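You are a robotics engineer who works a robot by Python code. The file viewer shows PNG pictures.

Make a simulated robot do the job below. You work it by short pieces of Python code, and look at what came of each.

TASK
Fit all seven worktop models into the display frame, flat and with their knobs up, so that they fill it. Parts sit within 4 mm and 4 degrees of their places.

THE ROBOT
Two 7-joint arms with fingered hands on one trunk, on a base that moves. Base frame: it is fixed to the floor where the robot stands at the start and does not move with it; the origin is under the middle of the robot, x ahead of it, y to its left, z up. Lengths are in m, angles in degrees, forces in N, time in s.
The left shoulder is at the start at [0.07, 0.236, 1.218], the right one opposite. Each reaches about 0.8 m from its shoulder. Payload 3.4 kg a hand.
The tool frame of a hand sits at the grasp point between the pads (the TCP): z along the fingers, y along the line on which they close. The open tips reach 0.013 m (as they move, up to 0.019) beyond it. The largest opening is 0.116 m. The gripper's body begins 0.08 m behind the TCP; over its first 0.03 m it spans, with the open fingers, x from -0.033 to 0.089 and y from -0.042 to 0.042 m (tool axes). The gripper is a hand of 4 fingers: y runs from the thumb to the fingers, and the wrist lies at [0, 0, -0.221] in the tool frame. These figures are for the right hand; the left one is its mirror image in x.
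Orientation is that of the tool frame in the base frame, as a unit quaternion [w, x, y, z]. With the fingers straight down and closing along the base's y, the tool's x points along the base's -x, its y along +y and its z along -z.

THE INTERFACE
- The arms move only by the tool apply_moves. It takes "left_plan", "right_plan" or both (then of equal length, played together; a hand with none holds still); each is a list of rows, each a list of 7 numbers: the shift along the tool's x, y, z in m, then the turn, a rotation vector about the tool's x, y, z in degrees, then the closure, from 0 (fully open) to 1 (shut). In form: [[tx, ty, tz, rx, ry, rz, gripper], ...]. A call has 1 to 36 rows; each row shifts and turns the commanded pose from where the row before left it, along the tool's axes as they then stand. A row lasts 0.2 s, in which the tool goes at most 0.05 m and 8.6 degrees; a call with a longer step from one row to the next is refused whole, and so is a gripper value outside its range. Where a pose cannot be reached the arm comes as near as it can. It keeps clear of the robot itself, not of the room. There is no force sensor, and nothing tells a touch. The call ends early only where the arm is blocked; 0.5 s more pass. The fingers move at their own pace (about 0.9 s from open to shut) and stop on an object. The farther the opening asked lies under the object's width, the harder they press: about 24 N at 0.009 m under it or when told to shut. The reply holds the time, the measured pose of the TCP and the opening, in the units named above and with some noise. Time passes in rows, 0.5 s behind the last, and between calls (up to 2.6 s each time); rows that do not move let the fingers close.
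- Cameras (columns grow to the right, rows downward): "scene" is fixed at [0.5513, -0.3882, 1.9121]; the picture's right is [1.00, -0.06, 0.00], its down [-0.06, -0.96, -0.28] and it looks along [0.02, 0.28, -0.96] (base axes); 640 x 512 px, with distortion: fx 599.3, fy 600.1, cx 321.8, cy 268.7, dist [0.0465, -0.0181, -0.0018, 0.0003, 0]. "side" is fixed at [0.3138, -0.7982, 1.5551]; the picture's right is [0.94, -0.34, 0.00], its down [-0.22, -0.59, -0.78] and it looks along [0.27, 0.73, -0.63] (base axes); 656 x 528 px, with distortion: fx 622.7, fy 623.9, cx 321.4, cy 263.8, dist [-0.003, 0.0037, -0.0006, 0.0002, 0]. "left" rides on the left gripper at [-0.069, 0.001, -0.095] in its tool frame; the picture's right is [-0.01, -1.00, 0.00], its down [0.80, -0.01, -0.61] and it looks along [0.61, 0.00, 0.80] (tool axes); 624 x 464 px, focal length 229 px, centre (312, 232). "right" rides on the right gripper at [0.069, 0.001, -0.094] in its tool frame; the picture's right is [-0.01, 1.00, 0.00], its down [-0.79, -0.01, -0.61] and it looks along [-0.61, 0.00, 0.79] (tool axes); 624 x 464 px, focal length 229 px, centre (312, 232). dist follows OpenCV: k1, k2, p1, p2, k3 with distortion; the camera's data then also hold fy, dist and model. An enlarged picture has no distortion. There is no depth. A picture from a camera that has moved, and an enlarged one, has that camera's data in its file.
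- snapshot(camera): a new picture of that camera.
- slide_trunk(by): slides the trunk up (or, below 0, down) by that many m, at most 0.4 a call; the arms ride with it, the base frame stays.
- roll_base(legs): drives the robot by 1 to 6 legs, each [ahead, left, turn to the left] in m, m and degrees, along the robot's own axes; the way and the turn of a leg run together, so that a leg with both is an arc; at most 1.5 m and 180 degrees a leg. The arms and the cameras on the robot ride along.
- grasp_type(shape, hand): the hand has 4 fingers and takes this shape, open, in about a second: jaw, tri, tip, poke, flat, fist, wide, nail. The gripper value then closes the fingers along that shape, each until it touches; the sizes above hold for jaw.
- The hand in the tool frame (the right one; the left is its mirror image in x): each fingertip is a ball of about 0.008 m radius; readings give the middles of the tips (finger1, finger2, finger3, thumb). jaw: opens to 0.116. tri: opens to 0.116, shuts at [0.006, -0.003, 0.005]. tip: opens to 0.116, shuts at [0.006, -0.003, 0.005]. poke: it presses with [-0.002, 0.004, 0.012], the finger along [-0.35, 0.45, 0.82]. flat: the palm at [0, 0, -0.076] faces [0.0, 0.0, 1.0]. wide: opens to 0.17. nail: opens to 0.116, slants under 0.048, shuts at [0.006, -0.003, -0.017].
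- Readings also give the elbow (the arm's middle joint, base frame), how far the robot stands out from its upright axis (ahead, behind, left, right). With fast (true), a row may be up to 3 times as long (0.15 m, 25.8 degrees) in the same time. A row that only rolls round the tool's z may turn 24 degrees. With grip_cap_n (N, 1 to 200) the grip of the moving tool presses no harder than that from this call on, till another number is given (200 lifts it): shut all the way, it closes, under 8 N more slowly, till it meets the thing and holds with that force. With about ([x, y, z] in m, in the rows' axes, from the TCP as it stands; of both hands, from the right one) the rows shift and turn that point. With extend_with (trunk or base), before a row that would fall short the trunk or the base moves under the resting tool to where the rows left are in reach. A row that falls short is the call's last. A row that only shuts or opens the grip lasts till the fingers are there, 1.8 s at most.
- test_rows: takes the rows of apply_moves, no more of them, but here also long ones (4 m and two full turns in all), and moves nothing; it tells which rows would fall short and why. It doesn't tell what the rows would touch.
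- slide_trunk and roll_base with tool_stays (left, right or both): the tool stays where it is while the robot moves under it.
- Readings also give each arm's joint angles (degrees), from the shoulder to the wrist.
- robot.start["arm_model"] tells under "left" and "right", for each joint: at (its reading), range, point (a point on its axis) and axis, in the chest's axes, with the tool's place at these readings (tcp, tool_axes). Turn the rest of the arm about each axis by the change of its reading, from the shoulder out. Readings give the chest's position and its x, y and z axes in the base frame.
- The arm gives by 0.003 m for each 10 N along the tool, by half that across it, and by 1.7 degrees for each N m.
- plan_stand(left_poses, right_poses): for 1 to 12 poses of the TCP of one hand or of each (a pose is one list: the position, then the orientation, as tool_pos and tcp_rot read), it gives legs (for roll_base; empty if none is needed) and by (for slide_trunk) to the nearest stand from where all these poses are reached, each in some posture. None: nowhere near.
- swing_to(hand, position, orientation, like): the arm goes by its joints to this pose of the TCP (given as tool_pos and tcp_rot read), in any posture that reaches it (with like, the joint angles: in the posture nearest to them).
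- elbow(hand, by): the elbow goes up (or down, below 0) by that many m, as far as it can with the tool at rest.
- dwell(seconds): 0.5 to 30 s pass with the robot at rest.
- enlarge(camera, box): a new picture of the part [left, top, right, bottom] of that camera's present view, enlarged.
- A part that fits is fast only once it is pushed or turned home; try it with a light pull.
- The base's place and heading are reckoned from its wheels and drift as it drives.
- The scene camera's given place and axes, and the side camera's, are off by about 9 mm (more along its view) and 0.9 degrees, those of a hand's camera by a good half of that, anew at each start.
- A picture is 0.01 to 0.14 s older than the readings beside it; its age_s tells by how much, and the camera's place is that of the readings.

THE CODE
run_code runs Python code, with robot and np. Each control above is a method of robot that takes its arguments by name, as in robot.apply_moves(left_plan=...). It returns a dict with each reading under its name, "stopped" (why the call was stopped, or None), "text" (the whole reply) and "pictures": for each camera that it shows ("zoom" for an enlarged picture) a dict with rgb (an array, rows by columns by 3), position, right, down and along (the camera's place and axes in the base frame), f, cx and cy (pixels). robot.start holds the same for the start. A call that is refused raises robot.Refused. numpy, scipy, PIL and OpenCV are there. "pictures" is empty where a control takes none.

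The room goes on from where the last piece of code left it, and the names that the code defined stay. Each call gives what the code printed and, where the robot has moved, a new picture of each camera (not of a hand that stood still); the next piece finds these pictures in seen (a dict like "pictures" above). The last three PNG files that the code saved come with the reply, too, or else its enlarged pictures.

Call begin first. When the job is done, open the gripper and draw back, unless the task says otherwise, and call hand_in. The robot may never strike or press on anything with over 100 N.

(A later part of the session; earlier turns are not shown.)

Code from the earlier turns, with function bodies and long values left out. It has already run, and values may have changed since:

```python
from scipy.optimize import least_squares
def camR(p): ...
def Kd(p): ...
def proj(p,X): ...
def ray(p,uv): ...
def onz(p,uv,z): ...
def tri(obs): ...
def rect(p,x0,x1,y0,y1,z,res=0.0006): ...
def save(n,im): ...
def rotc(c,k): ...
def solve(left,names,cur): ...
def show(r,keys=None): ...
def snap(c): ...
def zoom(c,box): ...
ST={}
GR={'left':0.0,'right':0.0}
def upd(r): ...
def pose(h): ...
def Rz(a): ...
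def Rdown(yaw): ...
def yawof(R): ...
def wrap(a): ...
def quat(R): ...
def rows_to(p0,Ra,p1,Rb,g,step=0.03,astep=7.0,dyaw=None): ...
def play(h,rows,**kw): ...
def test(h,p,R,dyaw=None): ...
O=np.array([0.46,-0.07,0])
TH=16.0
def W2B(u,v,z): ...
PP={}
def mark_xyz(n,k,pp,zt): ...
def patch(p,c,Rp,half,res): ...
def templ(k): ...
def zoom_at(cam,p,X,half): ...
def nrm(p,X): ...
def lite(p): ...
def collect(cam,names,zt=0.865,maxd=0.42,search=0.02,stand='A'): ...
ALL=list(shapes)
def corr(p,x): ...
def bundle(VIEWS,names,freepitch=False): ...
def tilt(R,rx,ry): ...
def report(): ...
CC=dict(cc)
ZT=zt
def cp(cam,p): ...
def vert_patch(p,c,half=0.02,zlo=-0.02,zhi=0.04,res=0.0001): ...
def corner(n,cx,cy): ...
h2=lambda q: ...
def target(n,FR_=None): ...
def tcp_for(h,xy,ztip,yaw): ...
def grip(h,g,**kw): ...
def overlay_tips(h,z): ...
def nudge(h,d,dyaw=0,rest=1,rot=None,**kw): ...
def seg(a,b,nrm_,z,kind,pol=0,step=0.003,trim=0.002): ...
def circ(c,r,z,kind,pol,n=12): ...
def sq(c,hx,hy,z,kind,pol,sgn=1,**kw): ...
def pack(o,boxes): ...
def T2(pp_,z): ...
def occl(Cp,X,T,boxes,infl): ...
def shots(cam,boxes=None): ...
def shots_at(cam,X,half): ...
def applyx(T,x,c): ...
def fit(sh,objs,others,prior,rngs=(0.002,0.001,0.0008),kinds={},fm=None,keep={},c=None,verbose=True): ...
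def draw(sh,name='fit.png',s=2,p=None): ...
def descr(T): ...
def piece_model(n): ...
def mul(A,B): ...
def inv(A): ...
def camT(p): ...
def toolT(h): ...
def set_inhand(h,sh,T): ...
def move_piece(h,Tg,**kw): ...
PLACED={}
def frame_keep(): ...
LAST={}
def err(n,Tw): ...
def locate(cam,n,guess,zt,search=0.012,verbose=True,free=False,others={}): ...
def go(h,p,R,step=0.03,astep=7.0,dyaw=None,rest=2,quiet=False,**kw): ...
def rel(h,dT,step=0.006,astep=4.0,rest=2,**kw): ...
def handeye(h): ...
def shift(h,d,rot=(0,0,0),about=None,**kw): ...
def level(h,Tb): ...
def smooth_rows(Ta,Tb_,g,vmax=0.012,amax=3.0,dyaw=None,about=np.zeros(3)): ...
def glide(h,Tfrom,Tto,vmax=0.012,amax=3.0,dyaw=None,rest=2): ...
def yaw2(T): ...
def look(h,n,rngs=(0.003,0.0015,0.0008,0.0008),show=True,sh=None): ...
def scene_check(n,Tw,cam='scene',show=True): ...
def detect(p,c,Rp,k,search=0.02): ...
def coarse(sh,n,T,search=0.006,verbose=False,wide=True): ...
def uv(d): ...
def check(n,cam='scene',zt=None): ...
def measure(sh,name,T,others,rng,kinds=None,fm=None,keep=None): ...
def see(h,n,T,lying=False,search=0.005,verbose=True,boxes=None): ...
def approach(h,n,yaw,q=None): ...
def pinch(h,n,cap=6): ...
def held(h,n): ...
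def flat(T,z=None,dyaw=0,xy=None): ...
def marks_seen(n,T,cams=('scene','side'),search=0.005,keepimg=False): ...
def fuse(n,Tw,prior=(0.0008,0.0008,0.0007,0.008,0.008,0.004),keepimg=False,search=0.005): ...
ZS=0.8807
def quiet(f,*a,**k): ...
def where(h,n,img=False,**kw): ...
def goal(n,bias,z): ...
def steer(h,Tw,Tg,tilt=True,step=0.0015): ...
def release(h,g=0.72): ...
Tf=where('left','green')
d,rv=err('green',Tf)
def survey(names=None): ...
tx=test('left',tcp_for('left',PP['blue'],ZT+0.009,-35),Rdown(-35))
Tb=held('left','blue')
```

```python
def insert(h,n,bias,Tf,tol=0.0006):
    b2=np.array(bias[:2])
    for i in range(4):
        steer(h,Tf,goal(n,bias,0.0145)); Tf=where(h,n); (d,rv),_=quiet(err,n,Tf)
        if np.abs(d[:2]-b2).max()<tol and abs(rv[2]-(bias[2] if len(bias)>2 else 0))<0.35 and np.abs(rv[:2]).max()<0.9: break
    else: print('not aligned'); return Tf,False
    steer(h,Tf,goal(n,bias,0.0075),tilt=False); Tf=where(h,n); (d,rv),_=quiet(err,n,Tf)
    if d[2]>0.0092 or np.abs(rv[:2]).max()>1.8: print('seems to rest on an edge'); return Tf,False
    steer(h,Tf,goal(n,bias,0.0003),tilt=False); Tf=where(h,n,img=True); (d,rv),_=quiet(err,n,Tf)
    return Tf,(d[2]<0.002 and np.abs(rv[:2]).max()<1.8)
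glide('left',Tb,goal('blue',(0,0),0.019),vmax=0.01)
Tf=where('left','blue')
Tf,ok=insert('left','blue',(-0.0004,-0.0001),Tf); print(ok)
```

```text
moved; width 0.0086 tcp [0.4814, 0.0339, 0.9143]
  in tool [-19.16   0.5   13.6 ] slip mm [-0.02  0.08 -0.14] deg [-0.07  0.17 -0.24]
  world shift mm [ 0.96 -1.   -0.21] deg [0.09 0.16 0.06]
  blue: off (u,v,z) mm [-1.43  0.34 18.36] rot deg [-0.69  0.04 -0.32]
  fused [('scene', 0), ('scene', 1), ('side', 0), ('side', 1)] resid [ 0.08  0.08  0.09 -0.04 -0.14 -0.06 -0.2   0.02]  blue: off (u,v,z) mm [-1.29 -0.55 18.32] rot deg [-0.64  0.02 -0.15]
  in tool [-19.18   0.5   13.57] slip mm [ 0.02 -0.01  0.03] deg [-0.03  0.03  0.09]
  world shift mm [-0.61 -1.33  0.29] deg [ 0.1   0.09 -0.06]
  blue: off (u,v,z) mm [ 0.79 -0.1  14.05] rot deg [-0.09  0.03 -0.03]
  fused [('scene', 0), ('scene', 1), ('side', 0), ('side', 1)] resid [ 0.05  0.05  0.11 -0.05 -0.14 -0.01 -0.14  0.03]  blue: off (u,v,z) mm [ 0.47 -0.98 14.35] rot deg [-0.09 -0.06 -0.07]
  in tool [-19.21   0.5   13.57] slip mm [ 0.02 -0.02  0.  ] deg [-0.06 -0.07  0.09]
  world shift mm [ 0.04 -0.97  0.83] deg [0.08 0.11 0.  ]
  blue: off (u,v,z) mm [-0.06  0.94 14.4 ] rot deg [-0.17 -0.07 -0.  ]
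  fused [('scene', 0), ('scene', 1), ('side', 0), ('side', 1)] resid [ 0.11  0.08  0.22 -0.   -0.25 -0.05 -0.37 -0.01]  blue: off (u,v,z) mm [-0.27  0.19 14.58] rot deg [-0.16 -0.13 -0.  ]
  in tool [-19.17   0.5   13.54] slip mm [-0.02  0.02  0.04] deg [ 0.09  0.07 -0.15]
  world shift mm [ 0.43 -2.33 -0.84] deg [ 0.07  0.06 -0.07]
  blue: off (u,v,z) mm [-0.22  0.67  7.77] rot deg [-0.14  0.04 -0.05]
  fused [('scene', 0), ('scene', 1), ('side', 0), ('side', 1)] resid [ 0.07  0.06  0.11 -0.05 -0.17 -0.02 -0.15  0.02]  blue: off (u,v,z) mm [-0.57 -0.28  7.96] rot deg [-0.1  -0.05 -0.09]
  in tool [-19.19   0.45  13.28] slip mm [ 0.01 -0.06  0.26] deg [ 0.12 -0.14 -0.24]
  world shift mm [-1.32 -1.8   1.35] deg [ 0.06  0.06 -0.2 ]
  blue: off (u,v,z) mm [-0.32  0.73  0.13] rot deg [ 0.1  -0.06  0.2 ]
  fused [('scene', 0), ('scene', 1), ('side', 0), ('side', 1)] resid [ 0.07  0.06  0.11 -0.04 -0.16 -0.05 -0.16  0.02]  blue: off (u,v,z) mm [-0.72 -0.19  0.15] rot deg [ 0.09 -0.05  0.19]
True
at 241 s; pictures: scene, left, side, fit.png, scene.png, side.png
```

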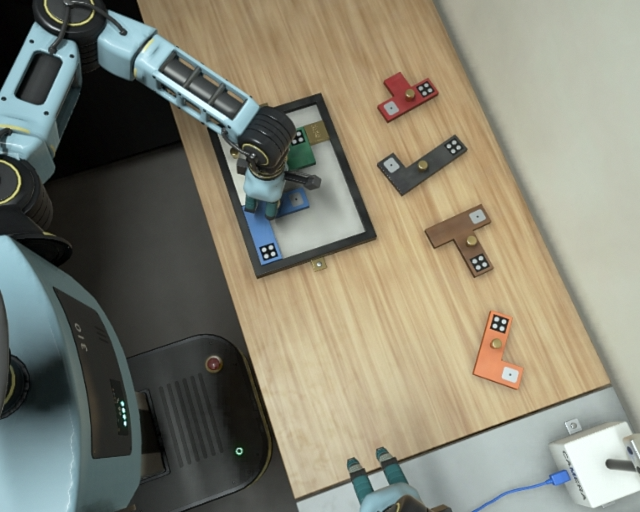

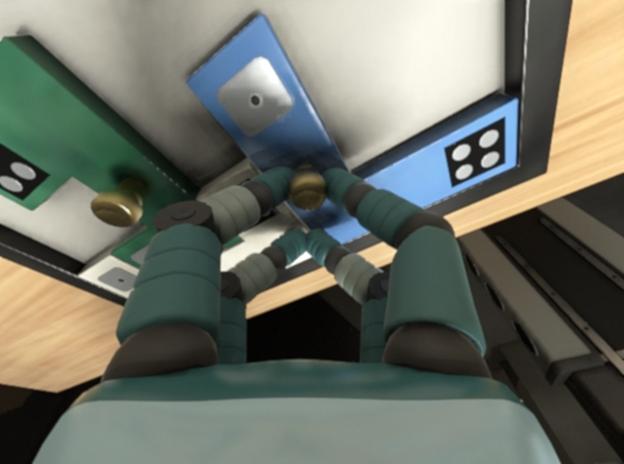

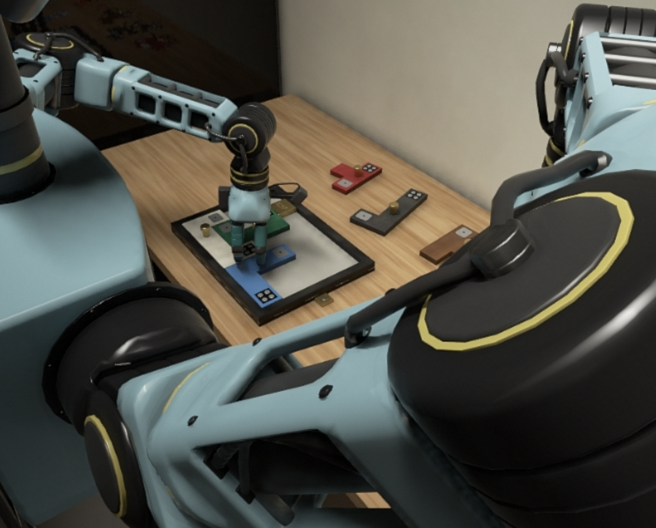

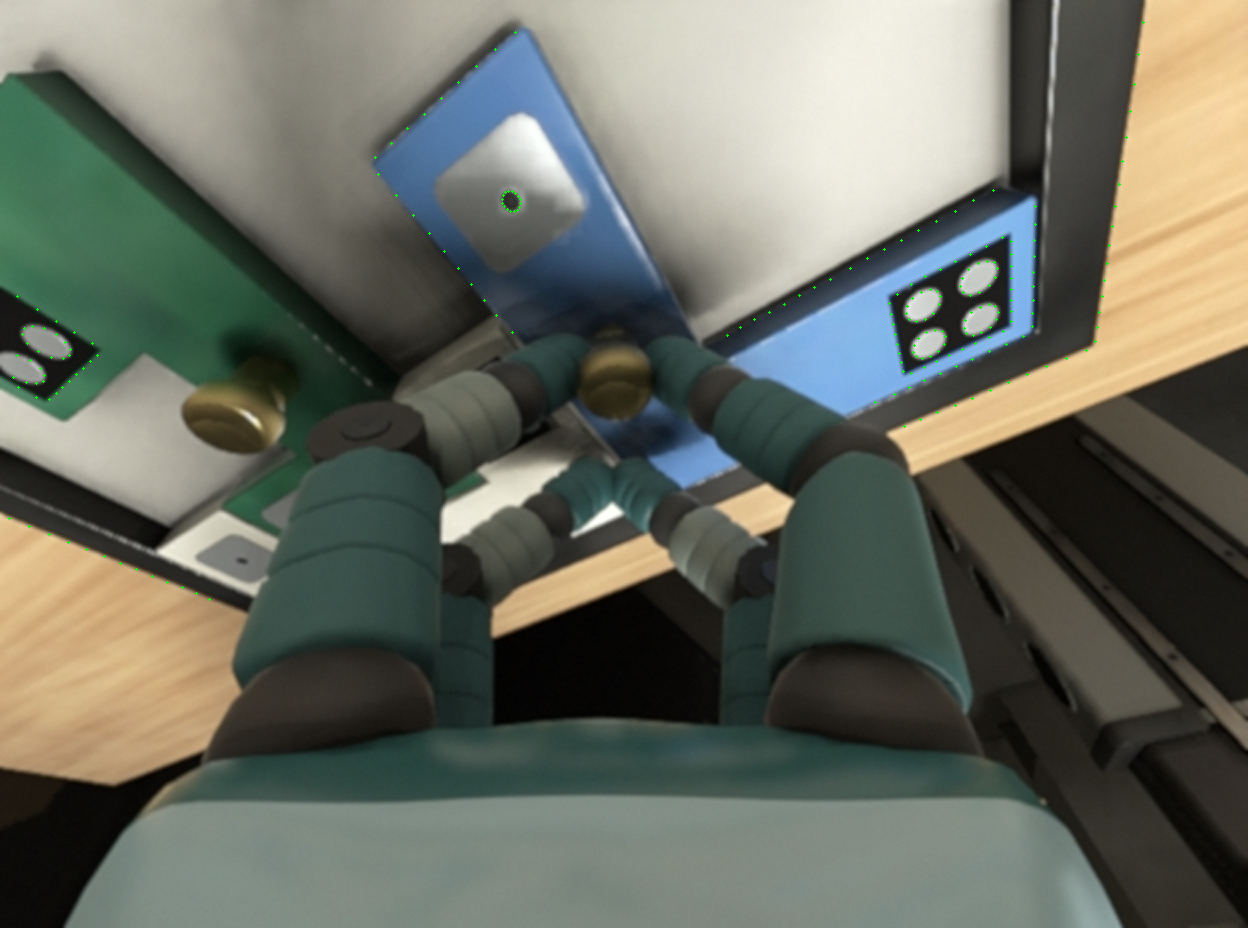

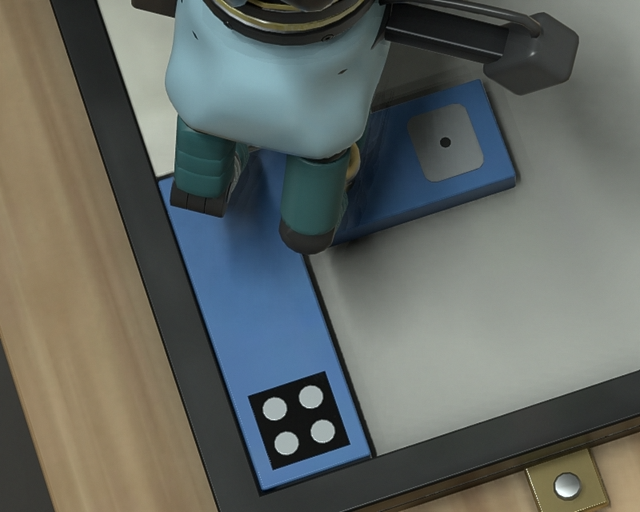

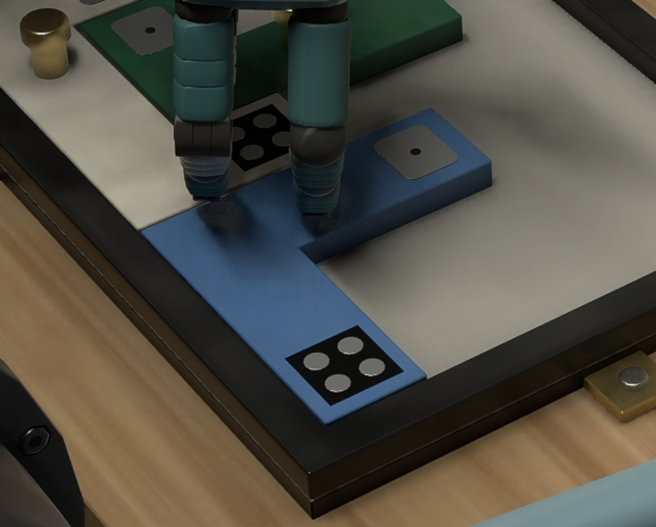

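```python
release('left')
go('left',W2B(0.06,0.34,1.02),Rdown(30))
survey(['white','green','blue'])
r=upd(robot.elbow(hand='right',by=-0.25)); print(ST['right_elbow'],ST['right_joint angles'],ST['stands out'])
def B2W(X): return (Rz(-TH)@(np.atleast_2d(X)-O).T).T
pr=snap('right')
print(B2W([[0.5419,-0.4249,0],[0.5729,-0.5036,0]]))
save('scene.png',zoom('scene',[195,85,395,285])['rgb'])
```

```text
opened 0.0321 [[-0.0181, 0.0239, 0.0053], [0.0195, 0.0244, 0.0054], [0.0188, -0.024, 0.005], [-0.0192, -0.0243, 0.0042]]
left at [0.423  0.2734 1.0217] err mm [-1.   0.   1.7] rot err [-0.39  0.13  0.02] w 0.0322 t 247.9
  fused [('scene', 0), ('scene', 1), ('side', 0), ('side', 1)] resid [ 0.12  0.11  0.09 -0.02 -0.21 -0.1  -0.2  -0.01]  white: off (u,v,z) mm [-0.87  0.43 -0.06] rot deg [ 0.03  0.   -0.  ]
  fused [('scene', 0), ('scene', 1), ('side', 0), ('side', 1)] resid [ 0.1   0.05  0.1   0.02 -0.22 -0.06 -0.16 -0.01]  green: off (u,v,z) mm [-0.29 -0.46 -0.01] rot deg [-0.   -0.01 -0.29]
  fused [('scene', 0), ('scene', 1), ('side', 0), ('side', 1)] resid [ 0.06  0.09  0.1  -0.03 -0.15 -0.02 -0.14 -0.04]  blue: off (u,v,z) mm [-0.71  0.22  0.04] rot deg [ 0.04 -0.04  0.34]
[0.4993, -0.7332, 1.2816] [-64.4, 114.7, 93.0, 113.6, -68.8, 109.1, 142.3] [0.498, 0.263, 0.583, 0.537]
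[[-0.0191 -0.3637  0.    ]
 [-0.011  -0.4479  0.    ]]
at 250 s; pictures: scene, left, side, scene.png
```

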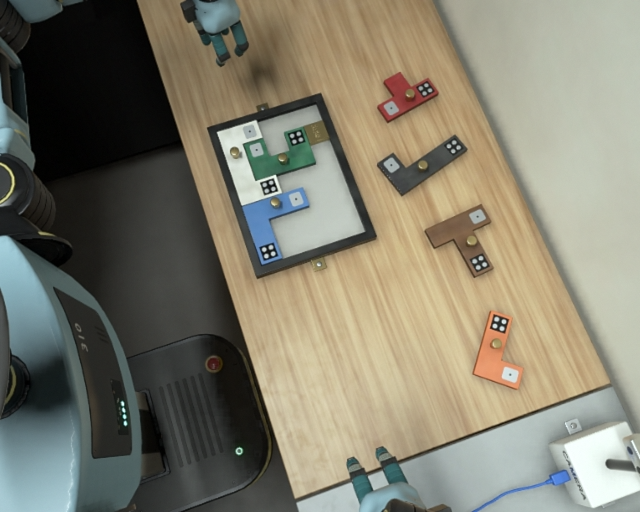

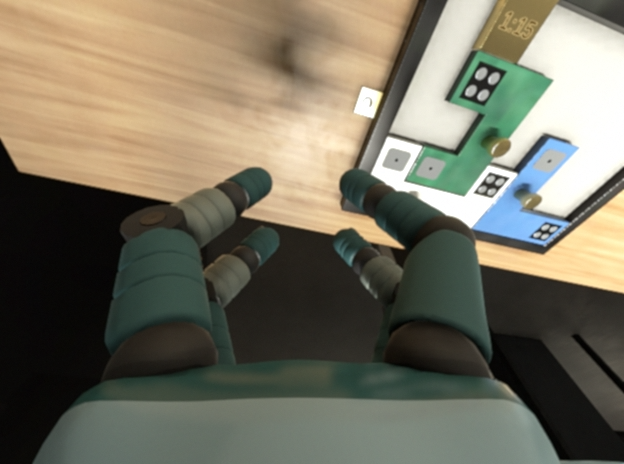

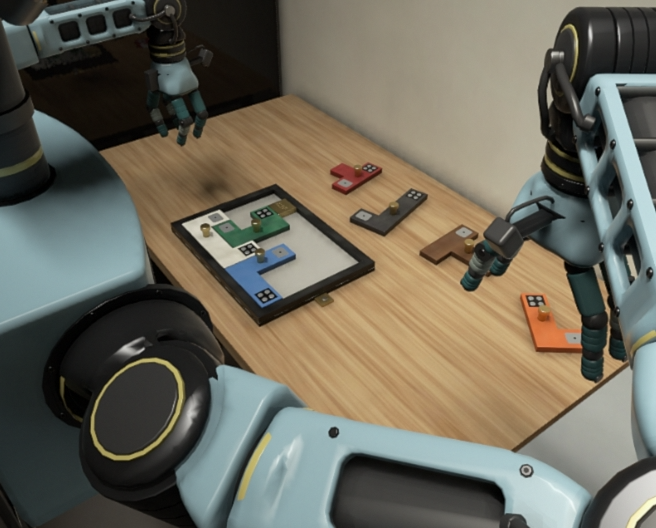

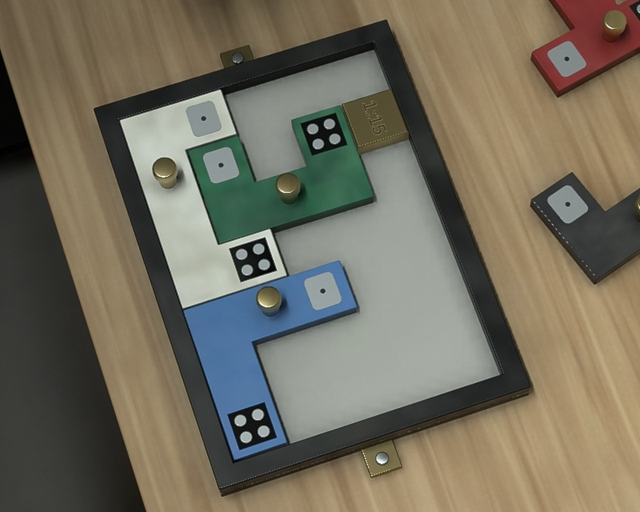

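```python
go('left',W2B(0.06,0.20,1.03),Rdown(30))
r=upd(robot.roll_base(legs=[[0,0,-30]])); print(ST['robot x, y, heading'],r['stopped'])
x,y,hd=ST['robot x, y, heading']; g_=W2B(-0.285,-0.160,0)
d=Rz(-hd)@np.array([g_[0]-x,g_[1]-y,0]); print(d)
if not r['stopped']:
    r=upd(robot.roll_base(legs=[[float(d[0]),float(d[1]),0]])); print(r['text'])
```

```text
left at [0.4634 0.1406 1.0264] err mm [ 0.9  1.8 -3.6] rot err [ 0.09 -0.33 -0.09] w 0.0322 t 251.4
[0.1827, -0.3365, -14.1] None
[0.0377 0.0447 0.    ]
t: 255.3
left_tool_pos: [0.7113, -0.0343, 1.0255]
left_tcp_rot: [0.002, 0.004, 1.0, -0.002]
left_gripper_width: 0.0322
left_shape: jaw
left_fingertips: [[-0.0181, 0.0239, 0.0053], [0.0195, 0.0244, 0.0054], [0.0188, -0.024, 0.005], [-0.0192, -0.0243, 0.0042]]
left_joint angles: [83.3, 84.3, -77.9, 114.9, -88.3, 94.9, -45.6]
left_elbow: [0.4723, 0.1579, 1.2234]
right_tool_pos: [0.5443, -0.6524, 1.1709]
right_tcp_rot: [0.0, 0.125, 0.992, 0.001]
right_gripper_width: 0.1159
right_shape: jaw
right_fingertips: [[0.0188, 0.0656, 0.0055], [-0.0185, 0.0662, 0.0054], [-0.0193, -0.067, 0.0055], [0.0191, -0.0657, 0.0043]]
right_joint angles: [-64.4, 114.8, 92.9, 113.5, -68.8, 109.1, 142.2]
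right_elbow: [0.3044, -0.805, 1.2838]
trunk travel left (down, up): [-0.728, 0.212]
robot x, y, heading: [0.2274, -0.2963, -14.4]
stands out: [0.498, 0.263, 0.57, 0.537]
chest position: [0.2305, -0.2994, 1.2214]
chest axes: [[0.9694, -0.2455, -0.0025], [0.2455, 0.9694, -0.0005], [0.0025, -0.0001, 1.0]]
at 255 s; pictures: scene, right, left, side
```

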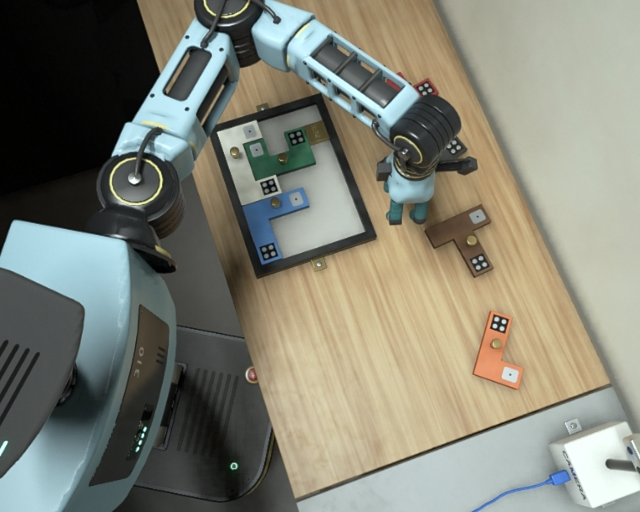

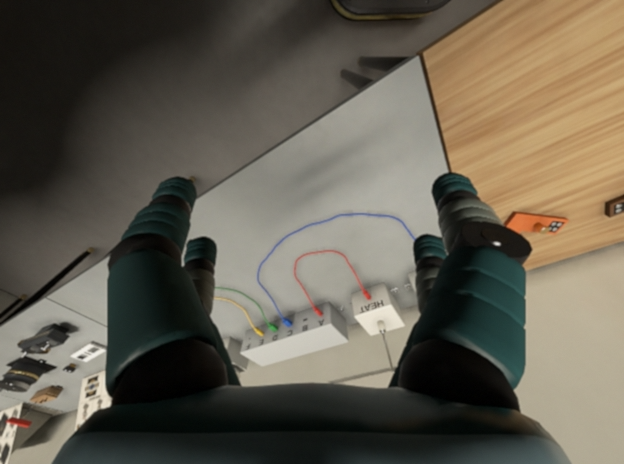

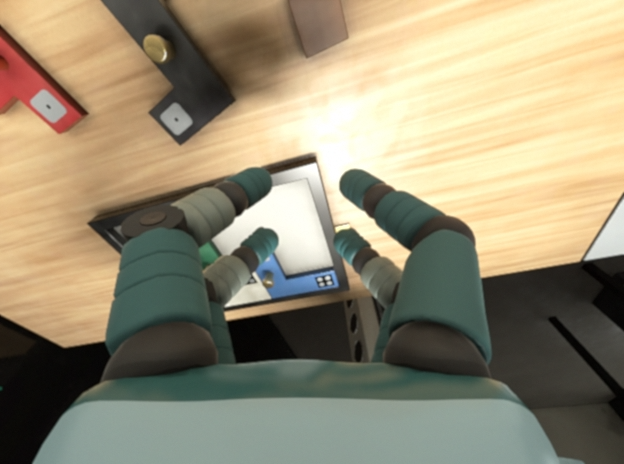

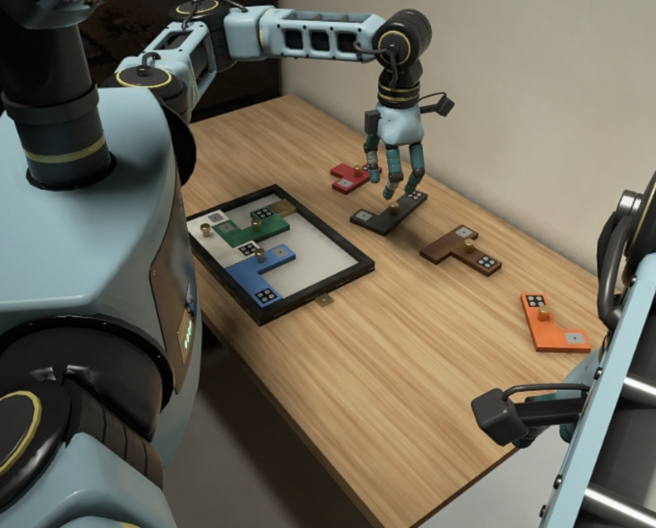

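```python
G=(np.eye(3),np.zeros(3))
_pose=pose
def pose(h):
    p,R=_pose(h); return G[0]@p+G[1],G[0]@R
def cp(cam,p):
    q=corr(p,CC[cam])
    if cam in('left','right'):
        q['position']=G[0]@q['position']+G[1]
        for k in('right','down','along'): q[k]=G[0]@q[k]
    return q
RO=[]
def drift_view(h='left',search=0.02):
    p=cp(h,snap(h)); o=[]
    for n in ALL:
        q,zt_=(PLACED[n],ZS) if n in PLACED else (PP[n],ZT)
        for k in(0,1):
            X=mark_xyz(n,k,q,zt_)
            if np.linalg.norm(X-p['position'])>0.33 or proj(p,X)[0][1]>280: continue
            z=zoom_at(h,p,X,search+0.012)
            if z is None: continue
            z=cp(h,z); Y,sc,_=detect(z,X,Rz(q[2]),k,search)
            if sc>0.88: o.append((X,Y)); print(f'{n}{k} {sc:.2f} {np.round((Y-X)[:2]*1e3,1)}',end='; ')
    print(); RO.append((lite(p),o))
def solve_drift():
    c=np.array([0.7,0,0.87])
    def res(x):
        T=applyx((np.eye(3),np.zeros(3)),x[:6],c); out=[]
        for i,(p,o) in enumerate(RO):
            nzv=x[6+6*i:12+6*i]; Tn=applyx(T,nzv,p['position'])
            for X,Y in o:
                Xl=inv(Tn)[0]@X+inv(Tn)[1]; out+=list((nrm(p,Xl)-nrm(p,Y))*np.linalg.norm(X-p['position'])/0.0003)
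            out+=list(nzv[:3]/0.0006)+list(nzv[3:]/0.002)
        return np.r_[out,x[2]/0.001,x[3:5]/0.002]
    s=least_squares(res,np.zeros(6+6*len(RO)),x_scale=0.001,loss='soft_l1'); print('drift mm',s.x[:3]*1e3,'deg',np.degrees(s.x[3:6]),'rms',np.sqrt(np.mean(s.fun**2)))
    return applyx((np.eye(3),np.zeros(3)),s.x[:6],c)
grip('left',0.3)
drift_view()
for (u,v,zz,yaw) in [(0.30,0.10,1.0,30),(0.32,-0.1,1.0,60),(0.28,-0.2,1.0,106),(0.20,0.12,1.0,120)]:
    go('left',W2B(u,v,zz),Rdown(yaw)); drift_view()
G=mul(solve_drift(),G); RO=[]
```

```text
width 0.0811 [[-0.0187, 0.0475, 0.0052], [0.0187, 0.0484, 0.0051], [0.0188, -0.0484, 0.0046], [-0.0183, -0.0475, 0.0047]]
black0 0.95 [ 2.9 -6.1]; 
left at [0.7215 0.1099 1.0017] err mm [0.7 1.1 1.7] rot err [0.08 0.14 0.13] w 0.0817 t 257.8
red0 0.96 [ 4.4 -5.5]; black0 0.95 [ 3.1 -5.7]; brown0 0.96 [ 2.2 -7.3]; 
left at [ 0.7962 -0.0802  1.0011] err mm [ 1.  -2.3  1.1] rot err [ 0.11 -0.2   0.  ] w 0.0817 t 259.8
brown1 0.97 [ 2.2 -7.4]; 
left at [ 0.7823 -0.184   0.999 ] err mm [-2.   1.1 -1. ] rot err [ 0.14  0.18 -0.15] w 0.0817 t 261.9
brown1 0.98 [ 3.2 -7.9]; orange0 0.96 [ 1.1 -8.9]; 
left at [0.6188 0.1011 0.9987] err mm [-0.4  0.6 -1.3] rot err [-0.16 -0.04 -0.  ] w 0.0817 t 264.7
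red0 0.97 [ 6.7 -6.3]; red1 0.94 [ 6.8 -7.3]; white1 0.98 [ 6.1 -3.1]; 
drift mm [-3.2481  5.752  -0.0443] deg [0.0416 0.0257 0.5895] rms 0.5529799058682645
at 265 s; pictures: scene, left, side, 796_zoom.png, 797_zoom.png, 798_zoom.png
```

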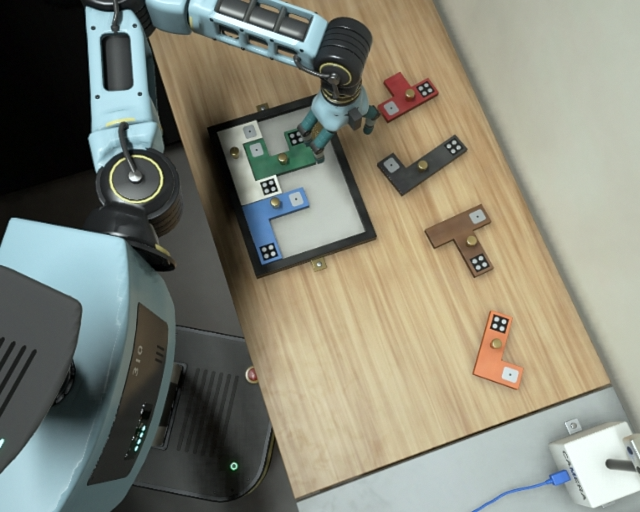

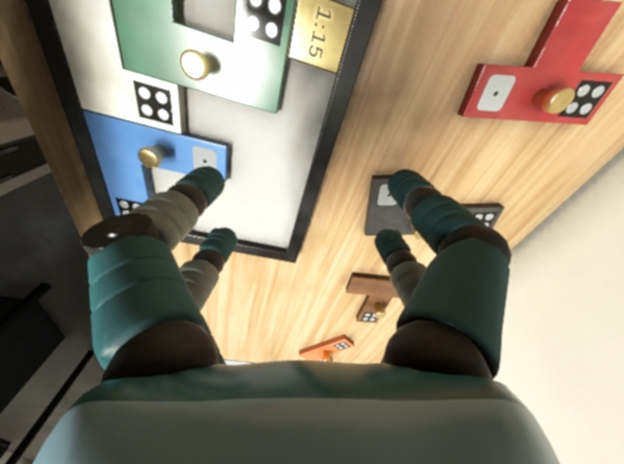

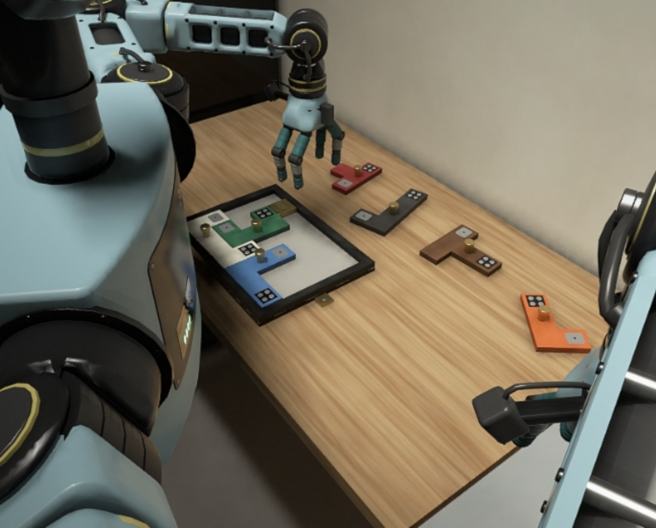

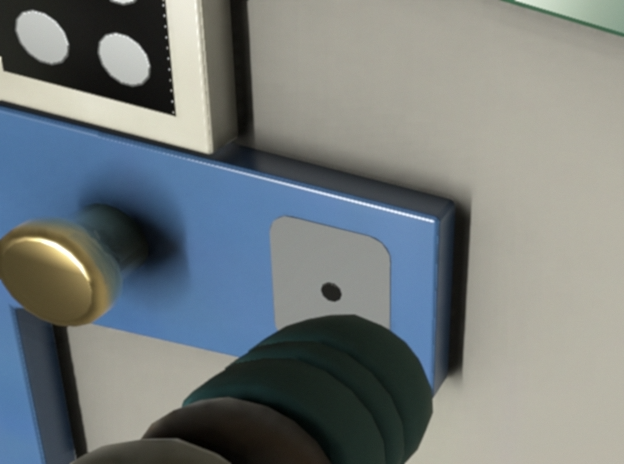

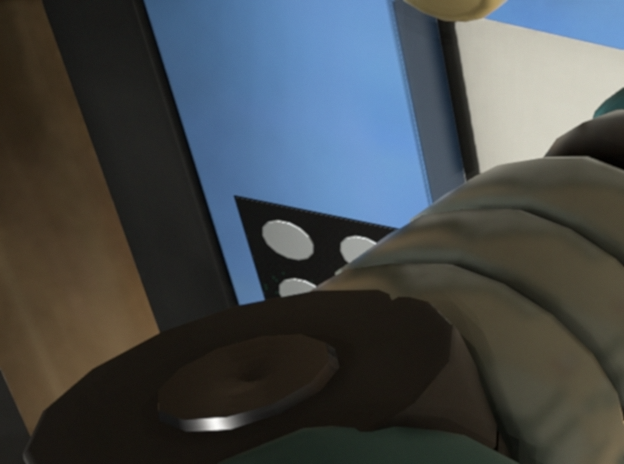

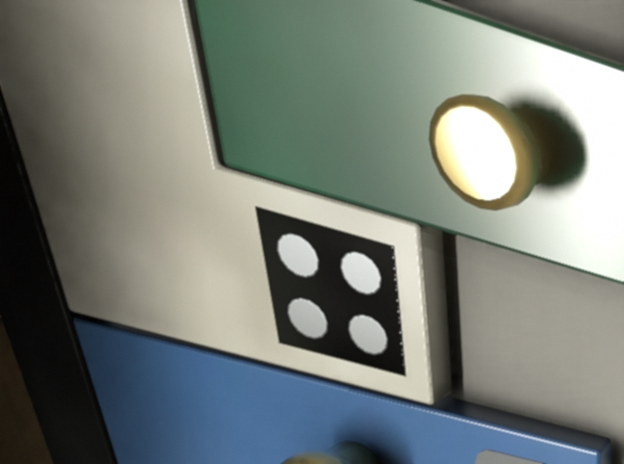

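```python
grip('left',0.62)
for n in ('orange','brown','black','red'):
    q,_,_=locate('scene',n,PP[n],ZT,search=0.004,verbose=False); print(n,q,PP[n])
tg=target('orange'); print(test('left',tcp_for('left',tg,ZS+0.009,-29),Rdown(-29),-149))
go('left',W2B(0.26,-0.1,0.98),Rdown(23),dyaw=-97)
tx=test('left',tcp_for('left',PP['orange'],ZT+0.009,22.8),Rdown(22.8)); print(tx)
if tx.startswith('every'):
    go('left',tcp_for('left',PP['orange'],ZT+0.07,22.8),Rdown(22.8))
    Tb=approach('left','orange',22.8); print(ST['left_joint angles'])
```

```text
width 0.0439 [[-0.0188, 0.0286, 0.004], [0.0197, 0.0306, 0.0052], [0.0178, -0.03, 0.005], [-0.0192, -0.0301, 0.0046]]
orange [  0.8714  -0.2474 -22.3275] [  0.8714  -0.2476 -22.2384]
brown [ 0.8505 -0.06   22.1985] [ 0.8504 -0.0602 22.1777]
black [ 0.7767  0.0923 33.1107] [ 0.7766  0.0921 33.082 ]
red [ 0.7659  0.2434 28.1731] [ 0.7658  0.2432 28.1882]
every row is in reach
left fingertips at the last pose, as now bent (base frame): [[0.552, 0.225, 0.89], [0.519, 0.244, 0.889], [0.49, 0.192, 0.889], [0.523, 0.174, 0.89]]
left at [ 0.7375 -0.0955  0.9799] err mm [ 0.1 -1.1 -0.1] rot err [ 0.02  0.14 -0.04] w 0.0444 t 269.7
every row is in reach
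left fingertips at the last pose, as now bent (base frame): [[0.862, -0.228, 0.884], [0.827, -0.241, 0.883], [0.85, -0.297, 0.883], [0.885, -0.282, 0.884]]
left at [ 0.8534 -0.2533  0.9492] err mm [-0.5  1.7  1.6] rot err [-0.27 -0.16  0.16] w 0.0444 t 271.9
left at [ 0.8541 -0.2565  0.9124] err mm [ 0.2 -1.5 -1.2] rot err [ 0.42 -0.13  0.27] w 0.0444 t 273.1
   {'ora:burner': (48, 0.04, 0.09), 'ora:hob': (32, 0.0, 0.01), 'ora:far': (35, -0.01, 0.07), 'ora:dot': (16, 0.02, 0.02), 'ora:near': (9, -0.07, 0.09)} sd [0.06 0.06 0.18] [0.24 0.32 0.08]
  seen pos [ 0.8722 -0.2483  0.8713] yaw -22.35 tilt [-0.1  -0.08] | in tool [-18.44   2.53  39.3 ] normal [-0.24  0.25] yaw -45.46 t 273.1
  seen pos [ 0.8721 -0.2472  0.8721] yaw -22.39 tilt [-0.1  -0.09] | in tool [-18.59   0.44  18.52] normal [-0.16  0.32] yaw -45.47 t 275.2
  seen pos [ 0.8718 -0.2456  0.8723] yaw -22.35 tilt [-0.01 -0.11] | in tool [-18.43  -0.23  14.42] normal [-0.12  0.35] yaw -45.45 t 276.2
[76.7, 24.4, -86.3, 55.7, -99.4, 81.5, -21.7]
at 276 s; pictures: scene, left, side, fit.png
```

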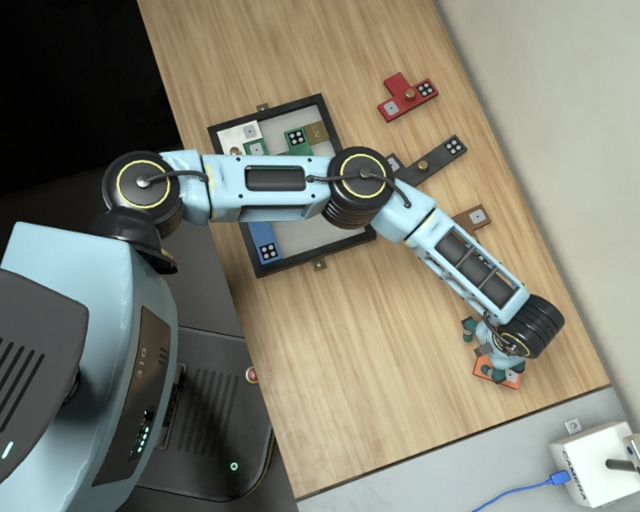

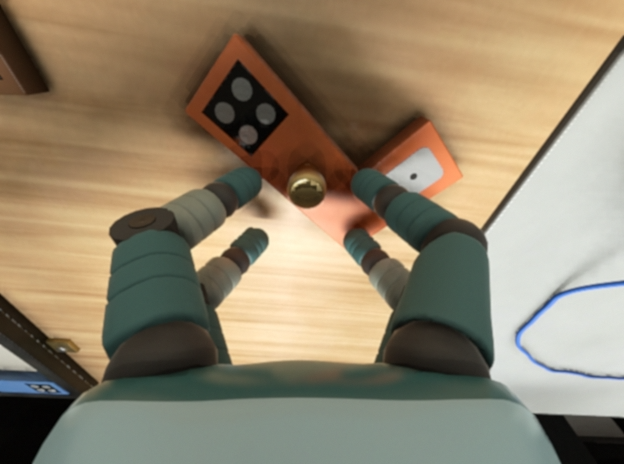

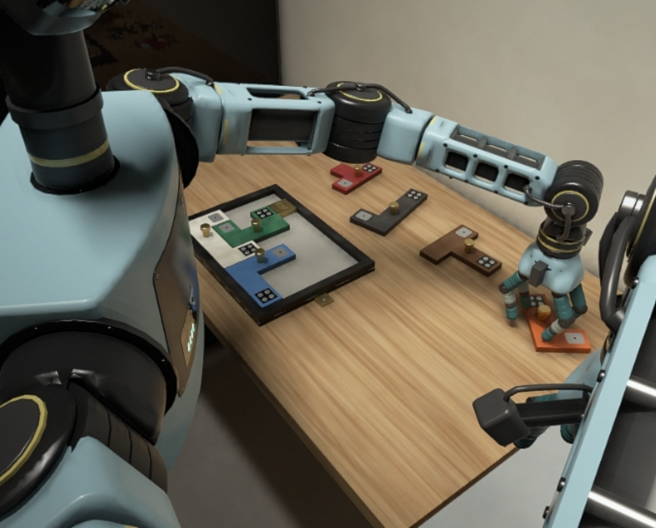

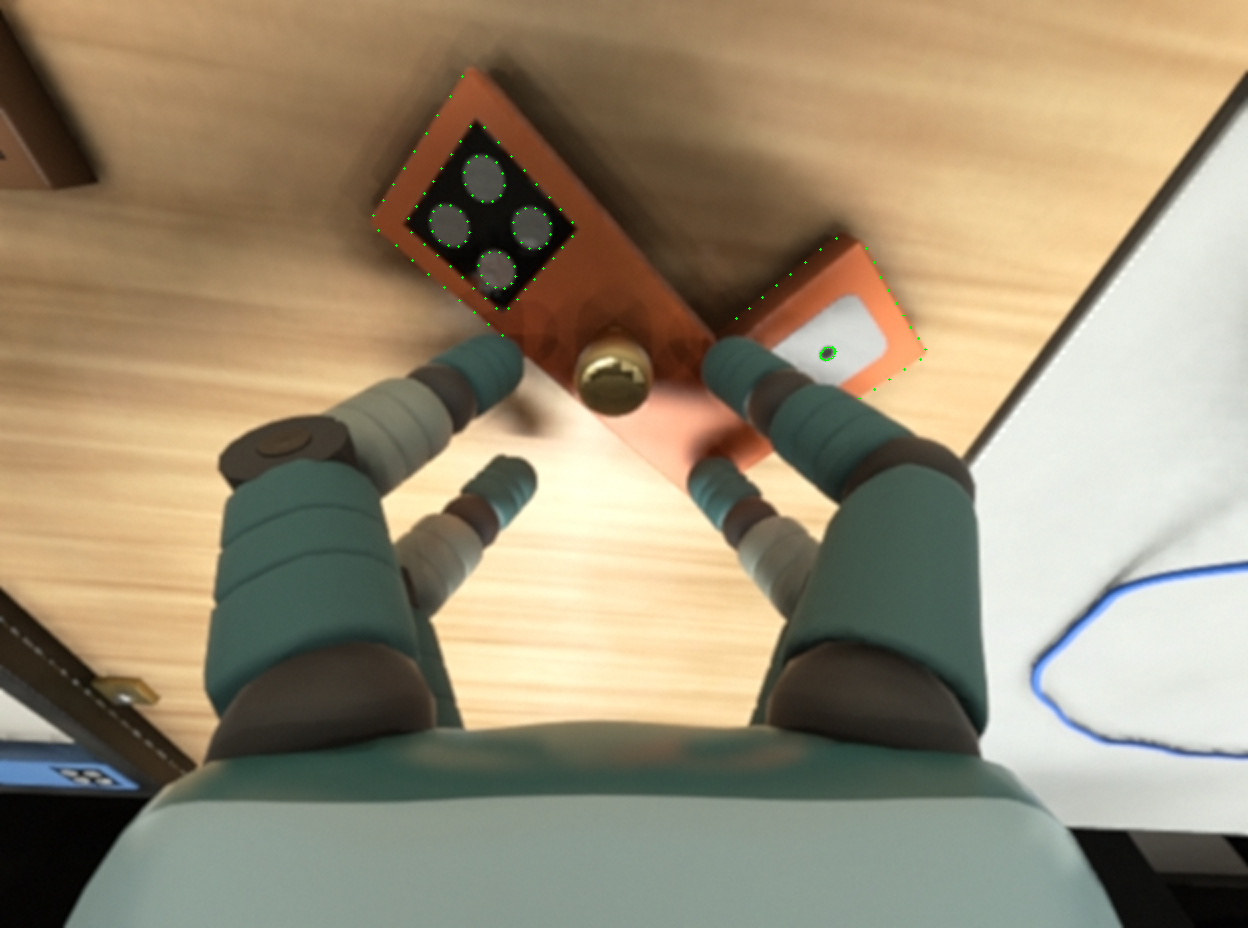

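```python
Tb=pinch('left','orange')
shift('left',[0,0,0.008],step=0.003); Tb=held('left','orange')
glide('left',Tb,flat(Tb,0.895),vmax=0.004,amax=1.5); Tb=held('left','orange')
tg=target('orange')
glide('left',Tb,T2([*W2B(0.22,-0.15,0)[:2],tg[2]],0.905),vmax=0.01); Tb=held('left','orange')
glide('left',Tb,T2([*W2B(0.225,0.06,0)[:2],tg[2]],0.905),vmax=0.01); Tb=held('left','orange')
glide('left',Tb,T2([*W2B(0.21,0.244,0)[:2],tg[2]],0.905),vmax=0.01); Tb=held('left','orange')
glide('left',Tb,goal('orange',(0,0),0.019),vmax=0.007); print(ST['left_joint angles'])
Tf=where('left','orange',img=True)
```

```text
width 0.0062 [[-0.019, 0.0163, 0.004], [0.0187, 0.0067, 0.0057], [0.0194, -0.0069, 0.0045], [-0.0189, -0.0138, 0.0054]]
   {'ora:burner': (48, 0.02, 0.08), 'ora:hob': (32, -0.03, 0.03), 'ora:far': (32, 0.03, 0.14), 'ora:near': (9, -0.2, 0.2), 'ora:dot': (16, -0.01, 0.02)} sd [0.08 0.06 0.23] [0.34 0.85 0.15]
  seen pos [ 0.8704 -0.2452  0.8823] yaw -22.33 tilt [ 5.23 -2.54] | in tool [-19.19   2.03  12.33] normal [ 4.22 -3.63] yaw -45.46 t 280.6
0.0083 [[-0.0187, 0.0137, 0.0028], [0.0192, 0.0069, 0.0047], [0.0188, -0.0054, 0.0037], [-0.018, -0.0119, 0.0044]]
  seen pos [ 0.8719 -0.244   0.8897] yaw -22.45 tilt [ 5.33 -2.63] | in tool [-19.19   2.03  12.36] normal [ 4.22 -3.59] yaw -45.45 t 281.9
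  moved; width 0.0083 tcp [0.8564, -0.2599, 0.911]
  seen pos [ 0.8717 -0.2453  0.8955] yaw -22.51 tilt [ 0.18 -0.65] | in tool [-19.3    2.03  12.33] normal [ 4.74 -3.61] yaw -45.18 t 283.8
  moved; width 0.0083 tcp [0.6967, -0.1509, 0.9189]
  seen pos [ 0.7117 -0.1548  0.9051] yaw -73.23 tilt [-0.36 -0.22] | in tool [-19.43   2.04  12.33] normal [ 5.31 -3.49] yaw -45.09 t 288.7
  moved; width 0.0082 tcp [0.6474, 0.0541, 0.9189]
  seen pos [0.6603 0.051  0.9034] yaw -73.46 tilt [-1.93  0.12] | in tool [-19.56   1.48  12.52] normal [ 5.81 -1.91] yaw -45.0 t 294.9
  moved; width 0.0082 tcp [0.5832, 0.2253, 0.9219]
  seen pos [0.5941 0.2222 0.9068] yaw -73.80 tilt [-0.3  -0.19] | in tool [-19.68   1.47  12.39] normal [ 6.29 -1.99] yaw -44.9 t 299.8
  moved; width 0.0082 tcp [0.5217, 0.2087, 0.9144]
[69.1, 128.8, -97.6, 115.3, -89.8, 69.0, -119.6]
  in tool [-19.69   1.43  12.26] slip mm [ 0.04 -0.02  0.13] deg [ 0.01  0.01 -0.  ]
  world shift mm [ 0.44  0.01 -0.16] deg [ 0.27 -0.06 -0.07]
  orange: off (u,v,z) mm [ 0.42 -0.84 18.29] rot deg [-0.03 -0.13  0.05]
  fused [('scene', 0), ('scene', 1), ('side', 0), ('side', 1)] resid [ 0.11  0.02  0.06  0.04 -0.17 -0.03 -0.18  0.  ]  orange: off (u,v,z) mm [ 0.72 -0.79 18.62] rot deg [-0.02 -0.25  0.01]
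at 303 s; pictures: scene, left, side, fit.png, scene.png, side.png
```

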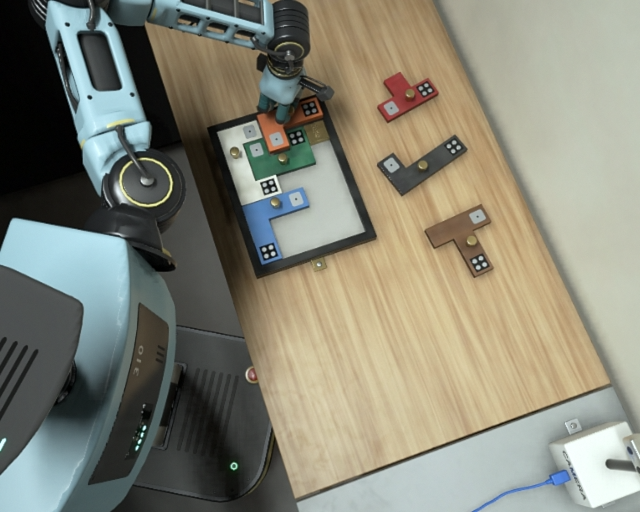

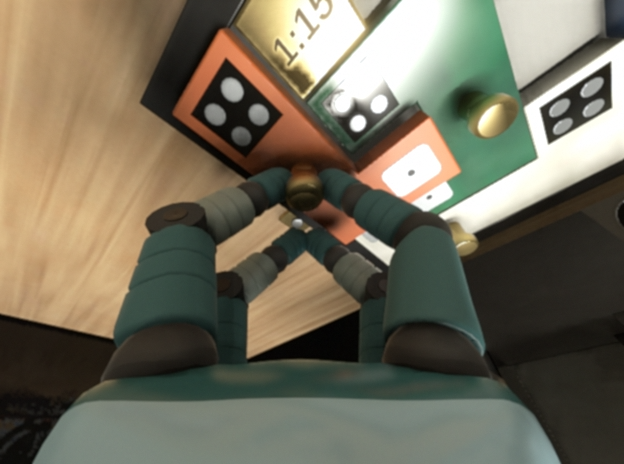

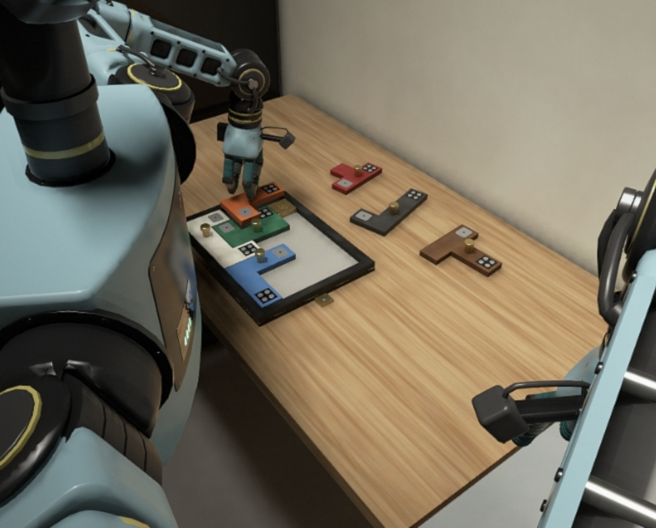

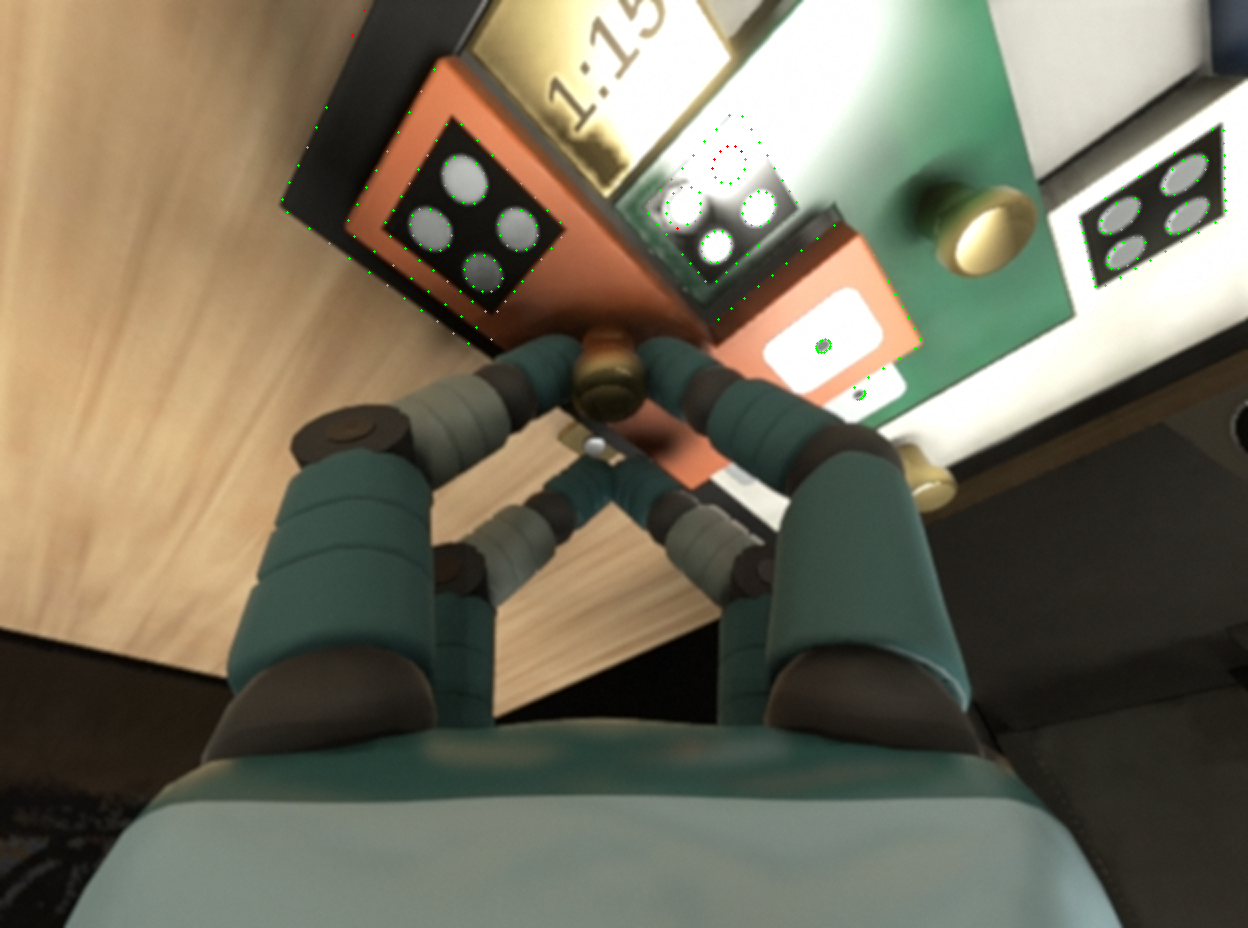

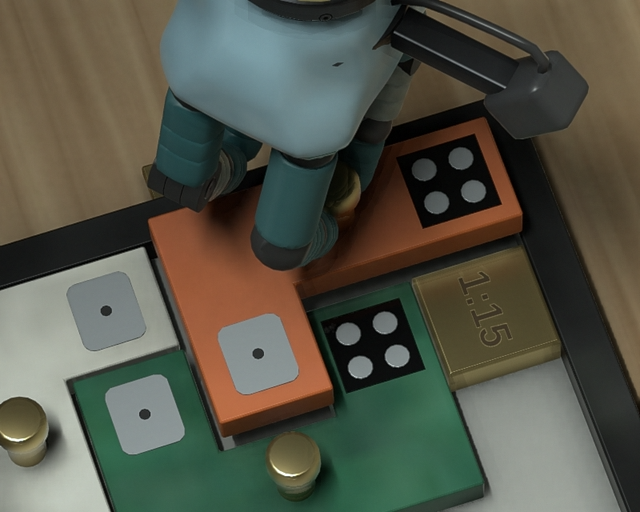

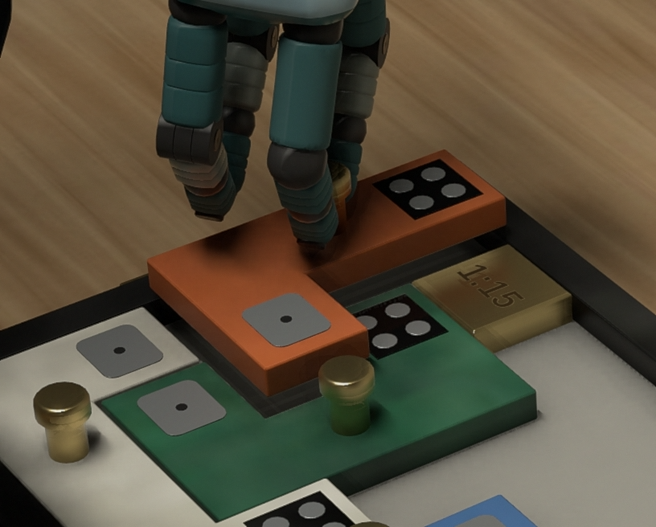

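```python
Tf,ok=insert('left','orange',(-0.0001,0.0),Tf,tol=0.0005); print(ok)
```

```text
in tool [-19.69   1.42  12.25] slip mm [0.01 0.   0.02] deg [-0.03  0.    0.04]
  world shift mm [1.12 0.23 0.6 ] deg [ 0.09 -0.05 -0.  ]
  orange: off (u,v,z) mm [ 0.23  0.22 14.29] rot deg [ 0.16 -0.12  0.06]
  fused [('scene', 0), ('scene', 1), ('side', 0), ('side', 1)] resid [ 0.13  0.03  0.09  0.06 -0.22 -0.04 -0.21 -0.03]  orange: off (u,v,z) mm [ 0.39  0.42 14.49] rot deg [ 0.2  -0.25  0.06]
  in tool [-19.95   1.35  12.16] slip mm [0.23 0.14 0.06] deg [ 0.43 -1.01  0.51]
  world shift mm [ 0.06 -0.49  0.09] deg [ 0.1  -0.07  0.01]
  orange: off (u,v,z) mm [-1.15  0.06  7.6 ] rot deg [-0.81 -0.51  0.56]
  fused [('scene', 0), ('scene', 1), ('side', 0), ('side', 1)] resid [ 0.13  0.05  0.13  0.06 -0.25 -0.05 -0.25 -0.03]  orange: off (u,v,z) mm [-1.01  0.33  7.76] rot deg [-0.79 -0.6   0.58]
  in tool [-19.87   1.07  12.01] slip mm [ 0.15 -0.24  0.16] deg [-0.07  1.07  0.45]
  world shift mm [-0.42  0.    0.65] deg [ 0.19 -0.1   0.04]
  orange: off (u,v,z) mm [-0.92 -1.03  0.07] rot deg [ 0.01 -0.01  0.16]
  fused [('scene', 0), ('scene', 1), ('side', 0), ('side', 1)] resid [ 0.14  0.03  0.08  0.07 -0.21 -0.07 -0.23 -0.  ]  orange: off (u,v,z) mm [-0.74 -0.8   0.28] rot deg [ 0.13 -0.31  0.13]
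True
at 307 s; pictures: scene, left, side, fit.png, scene.png, side.png
```

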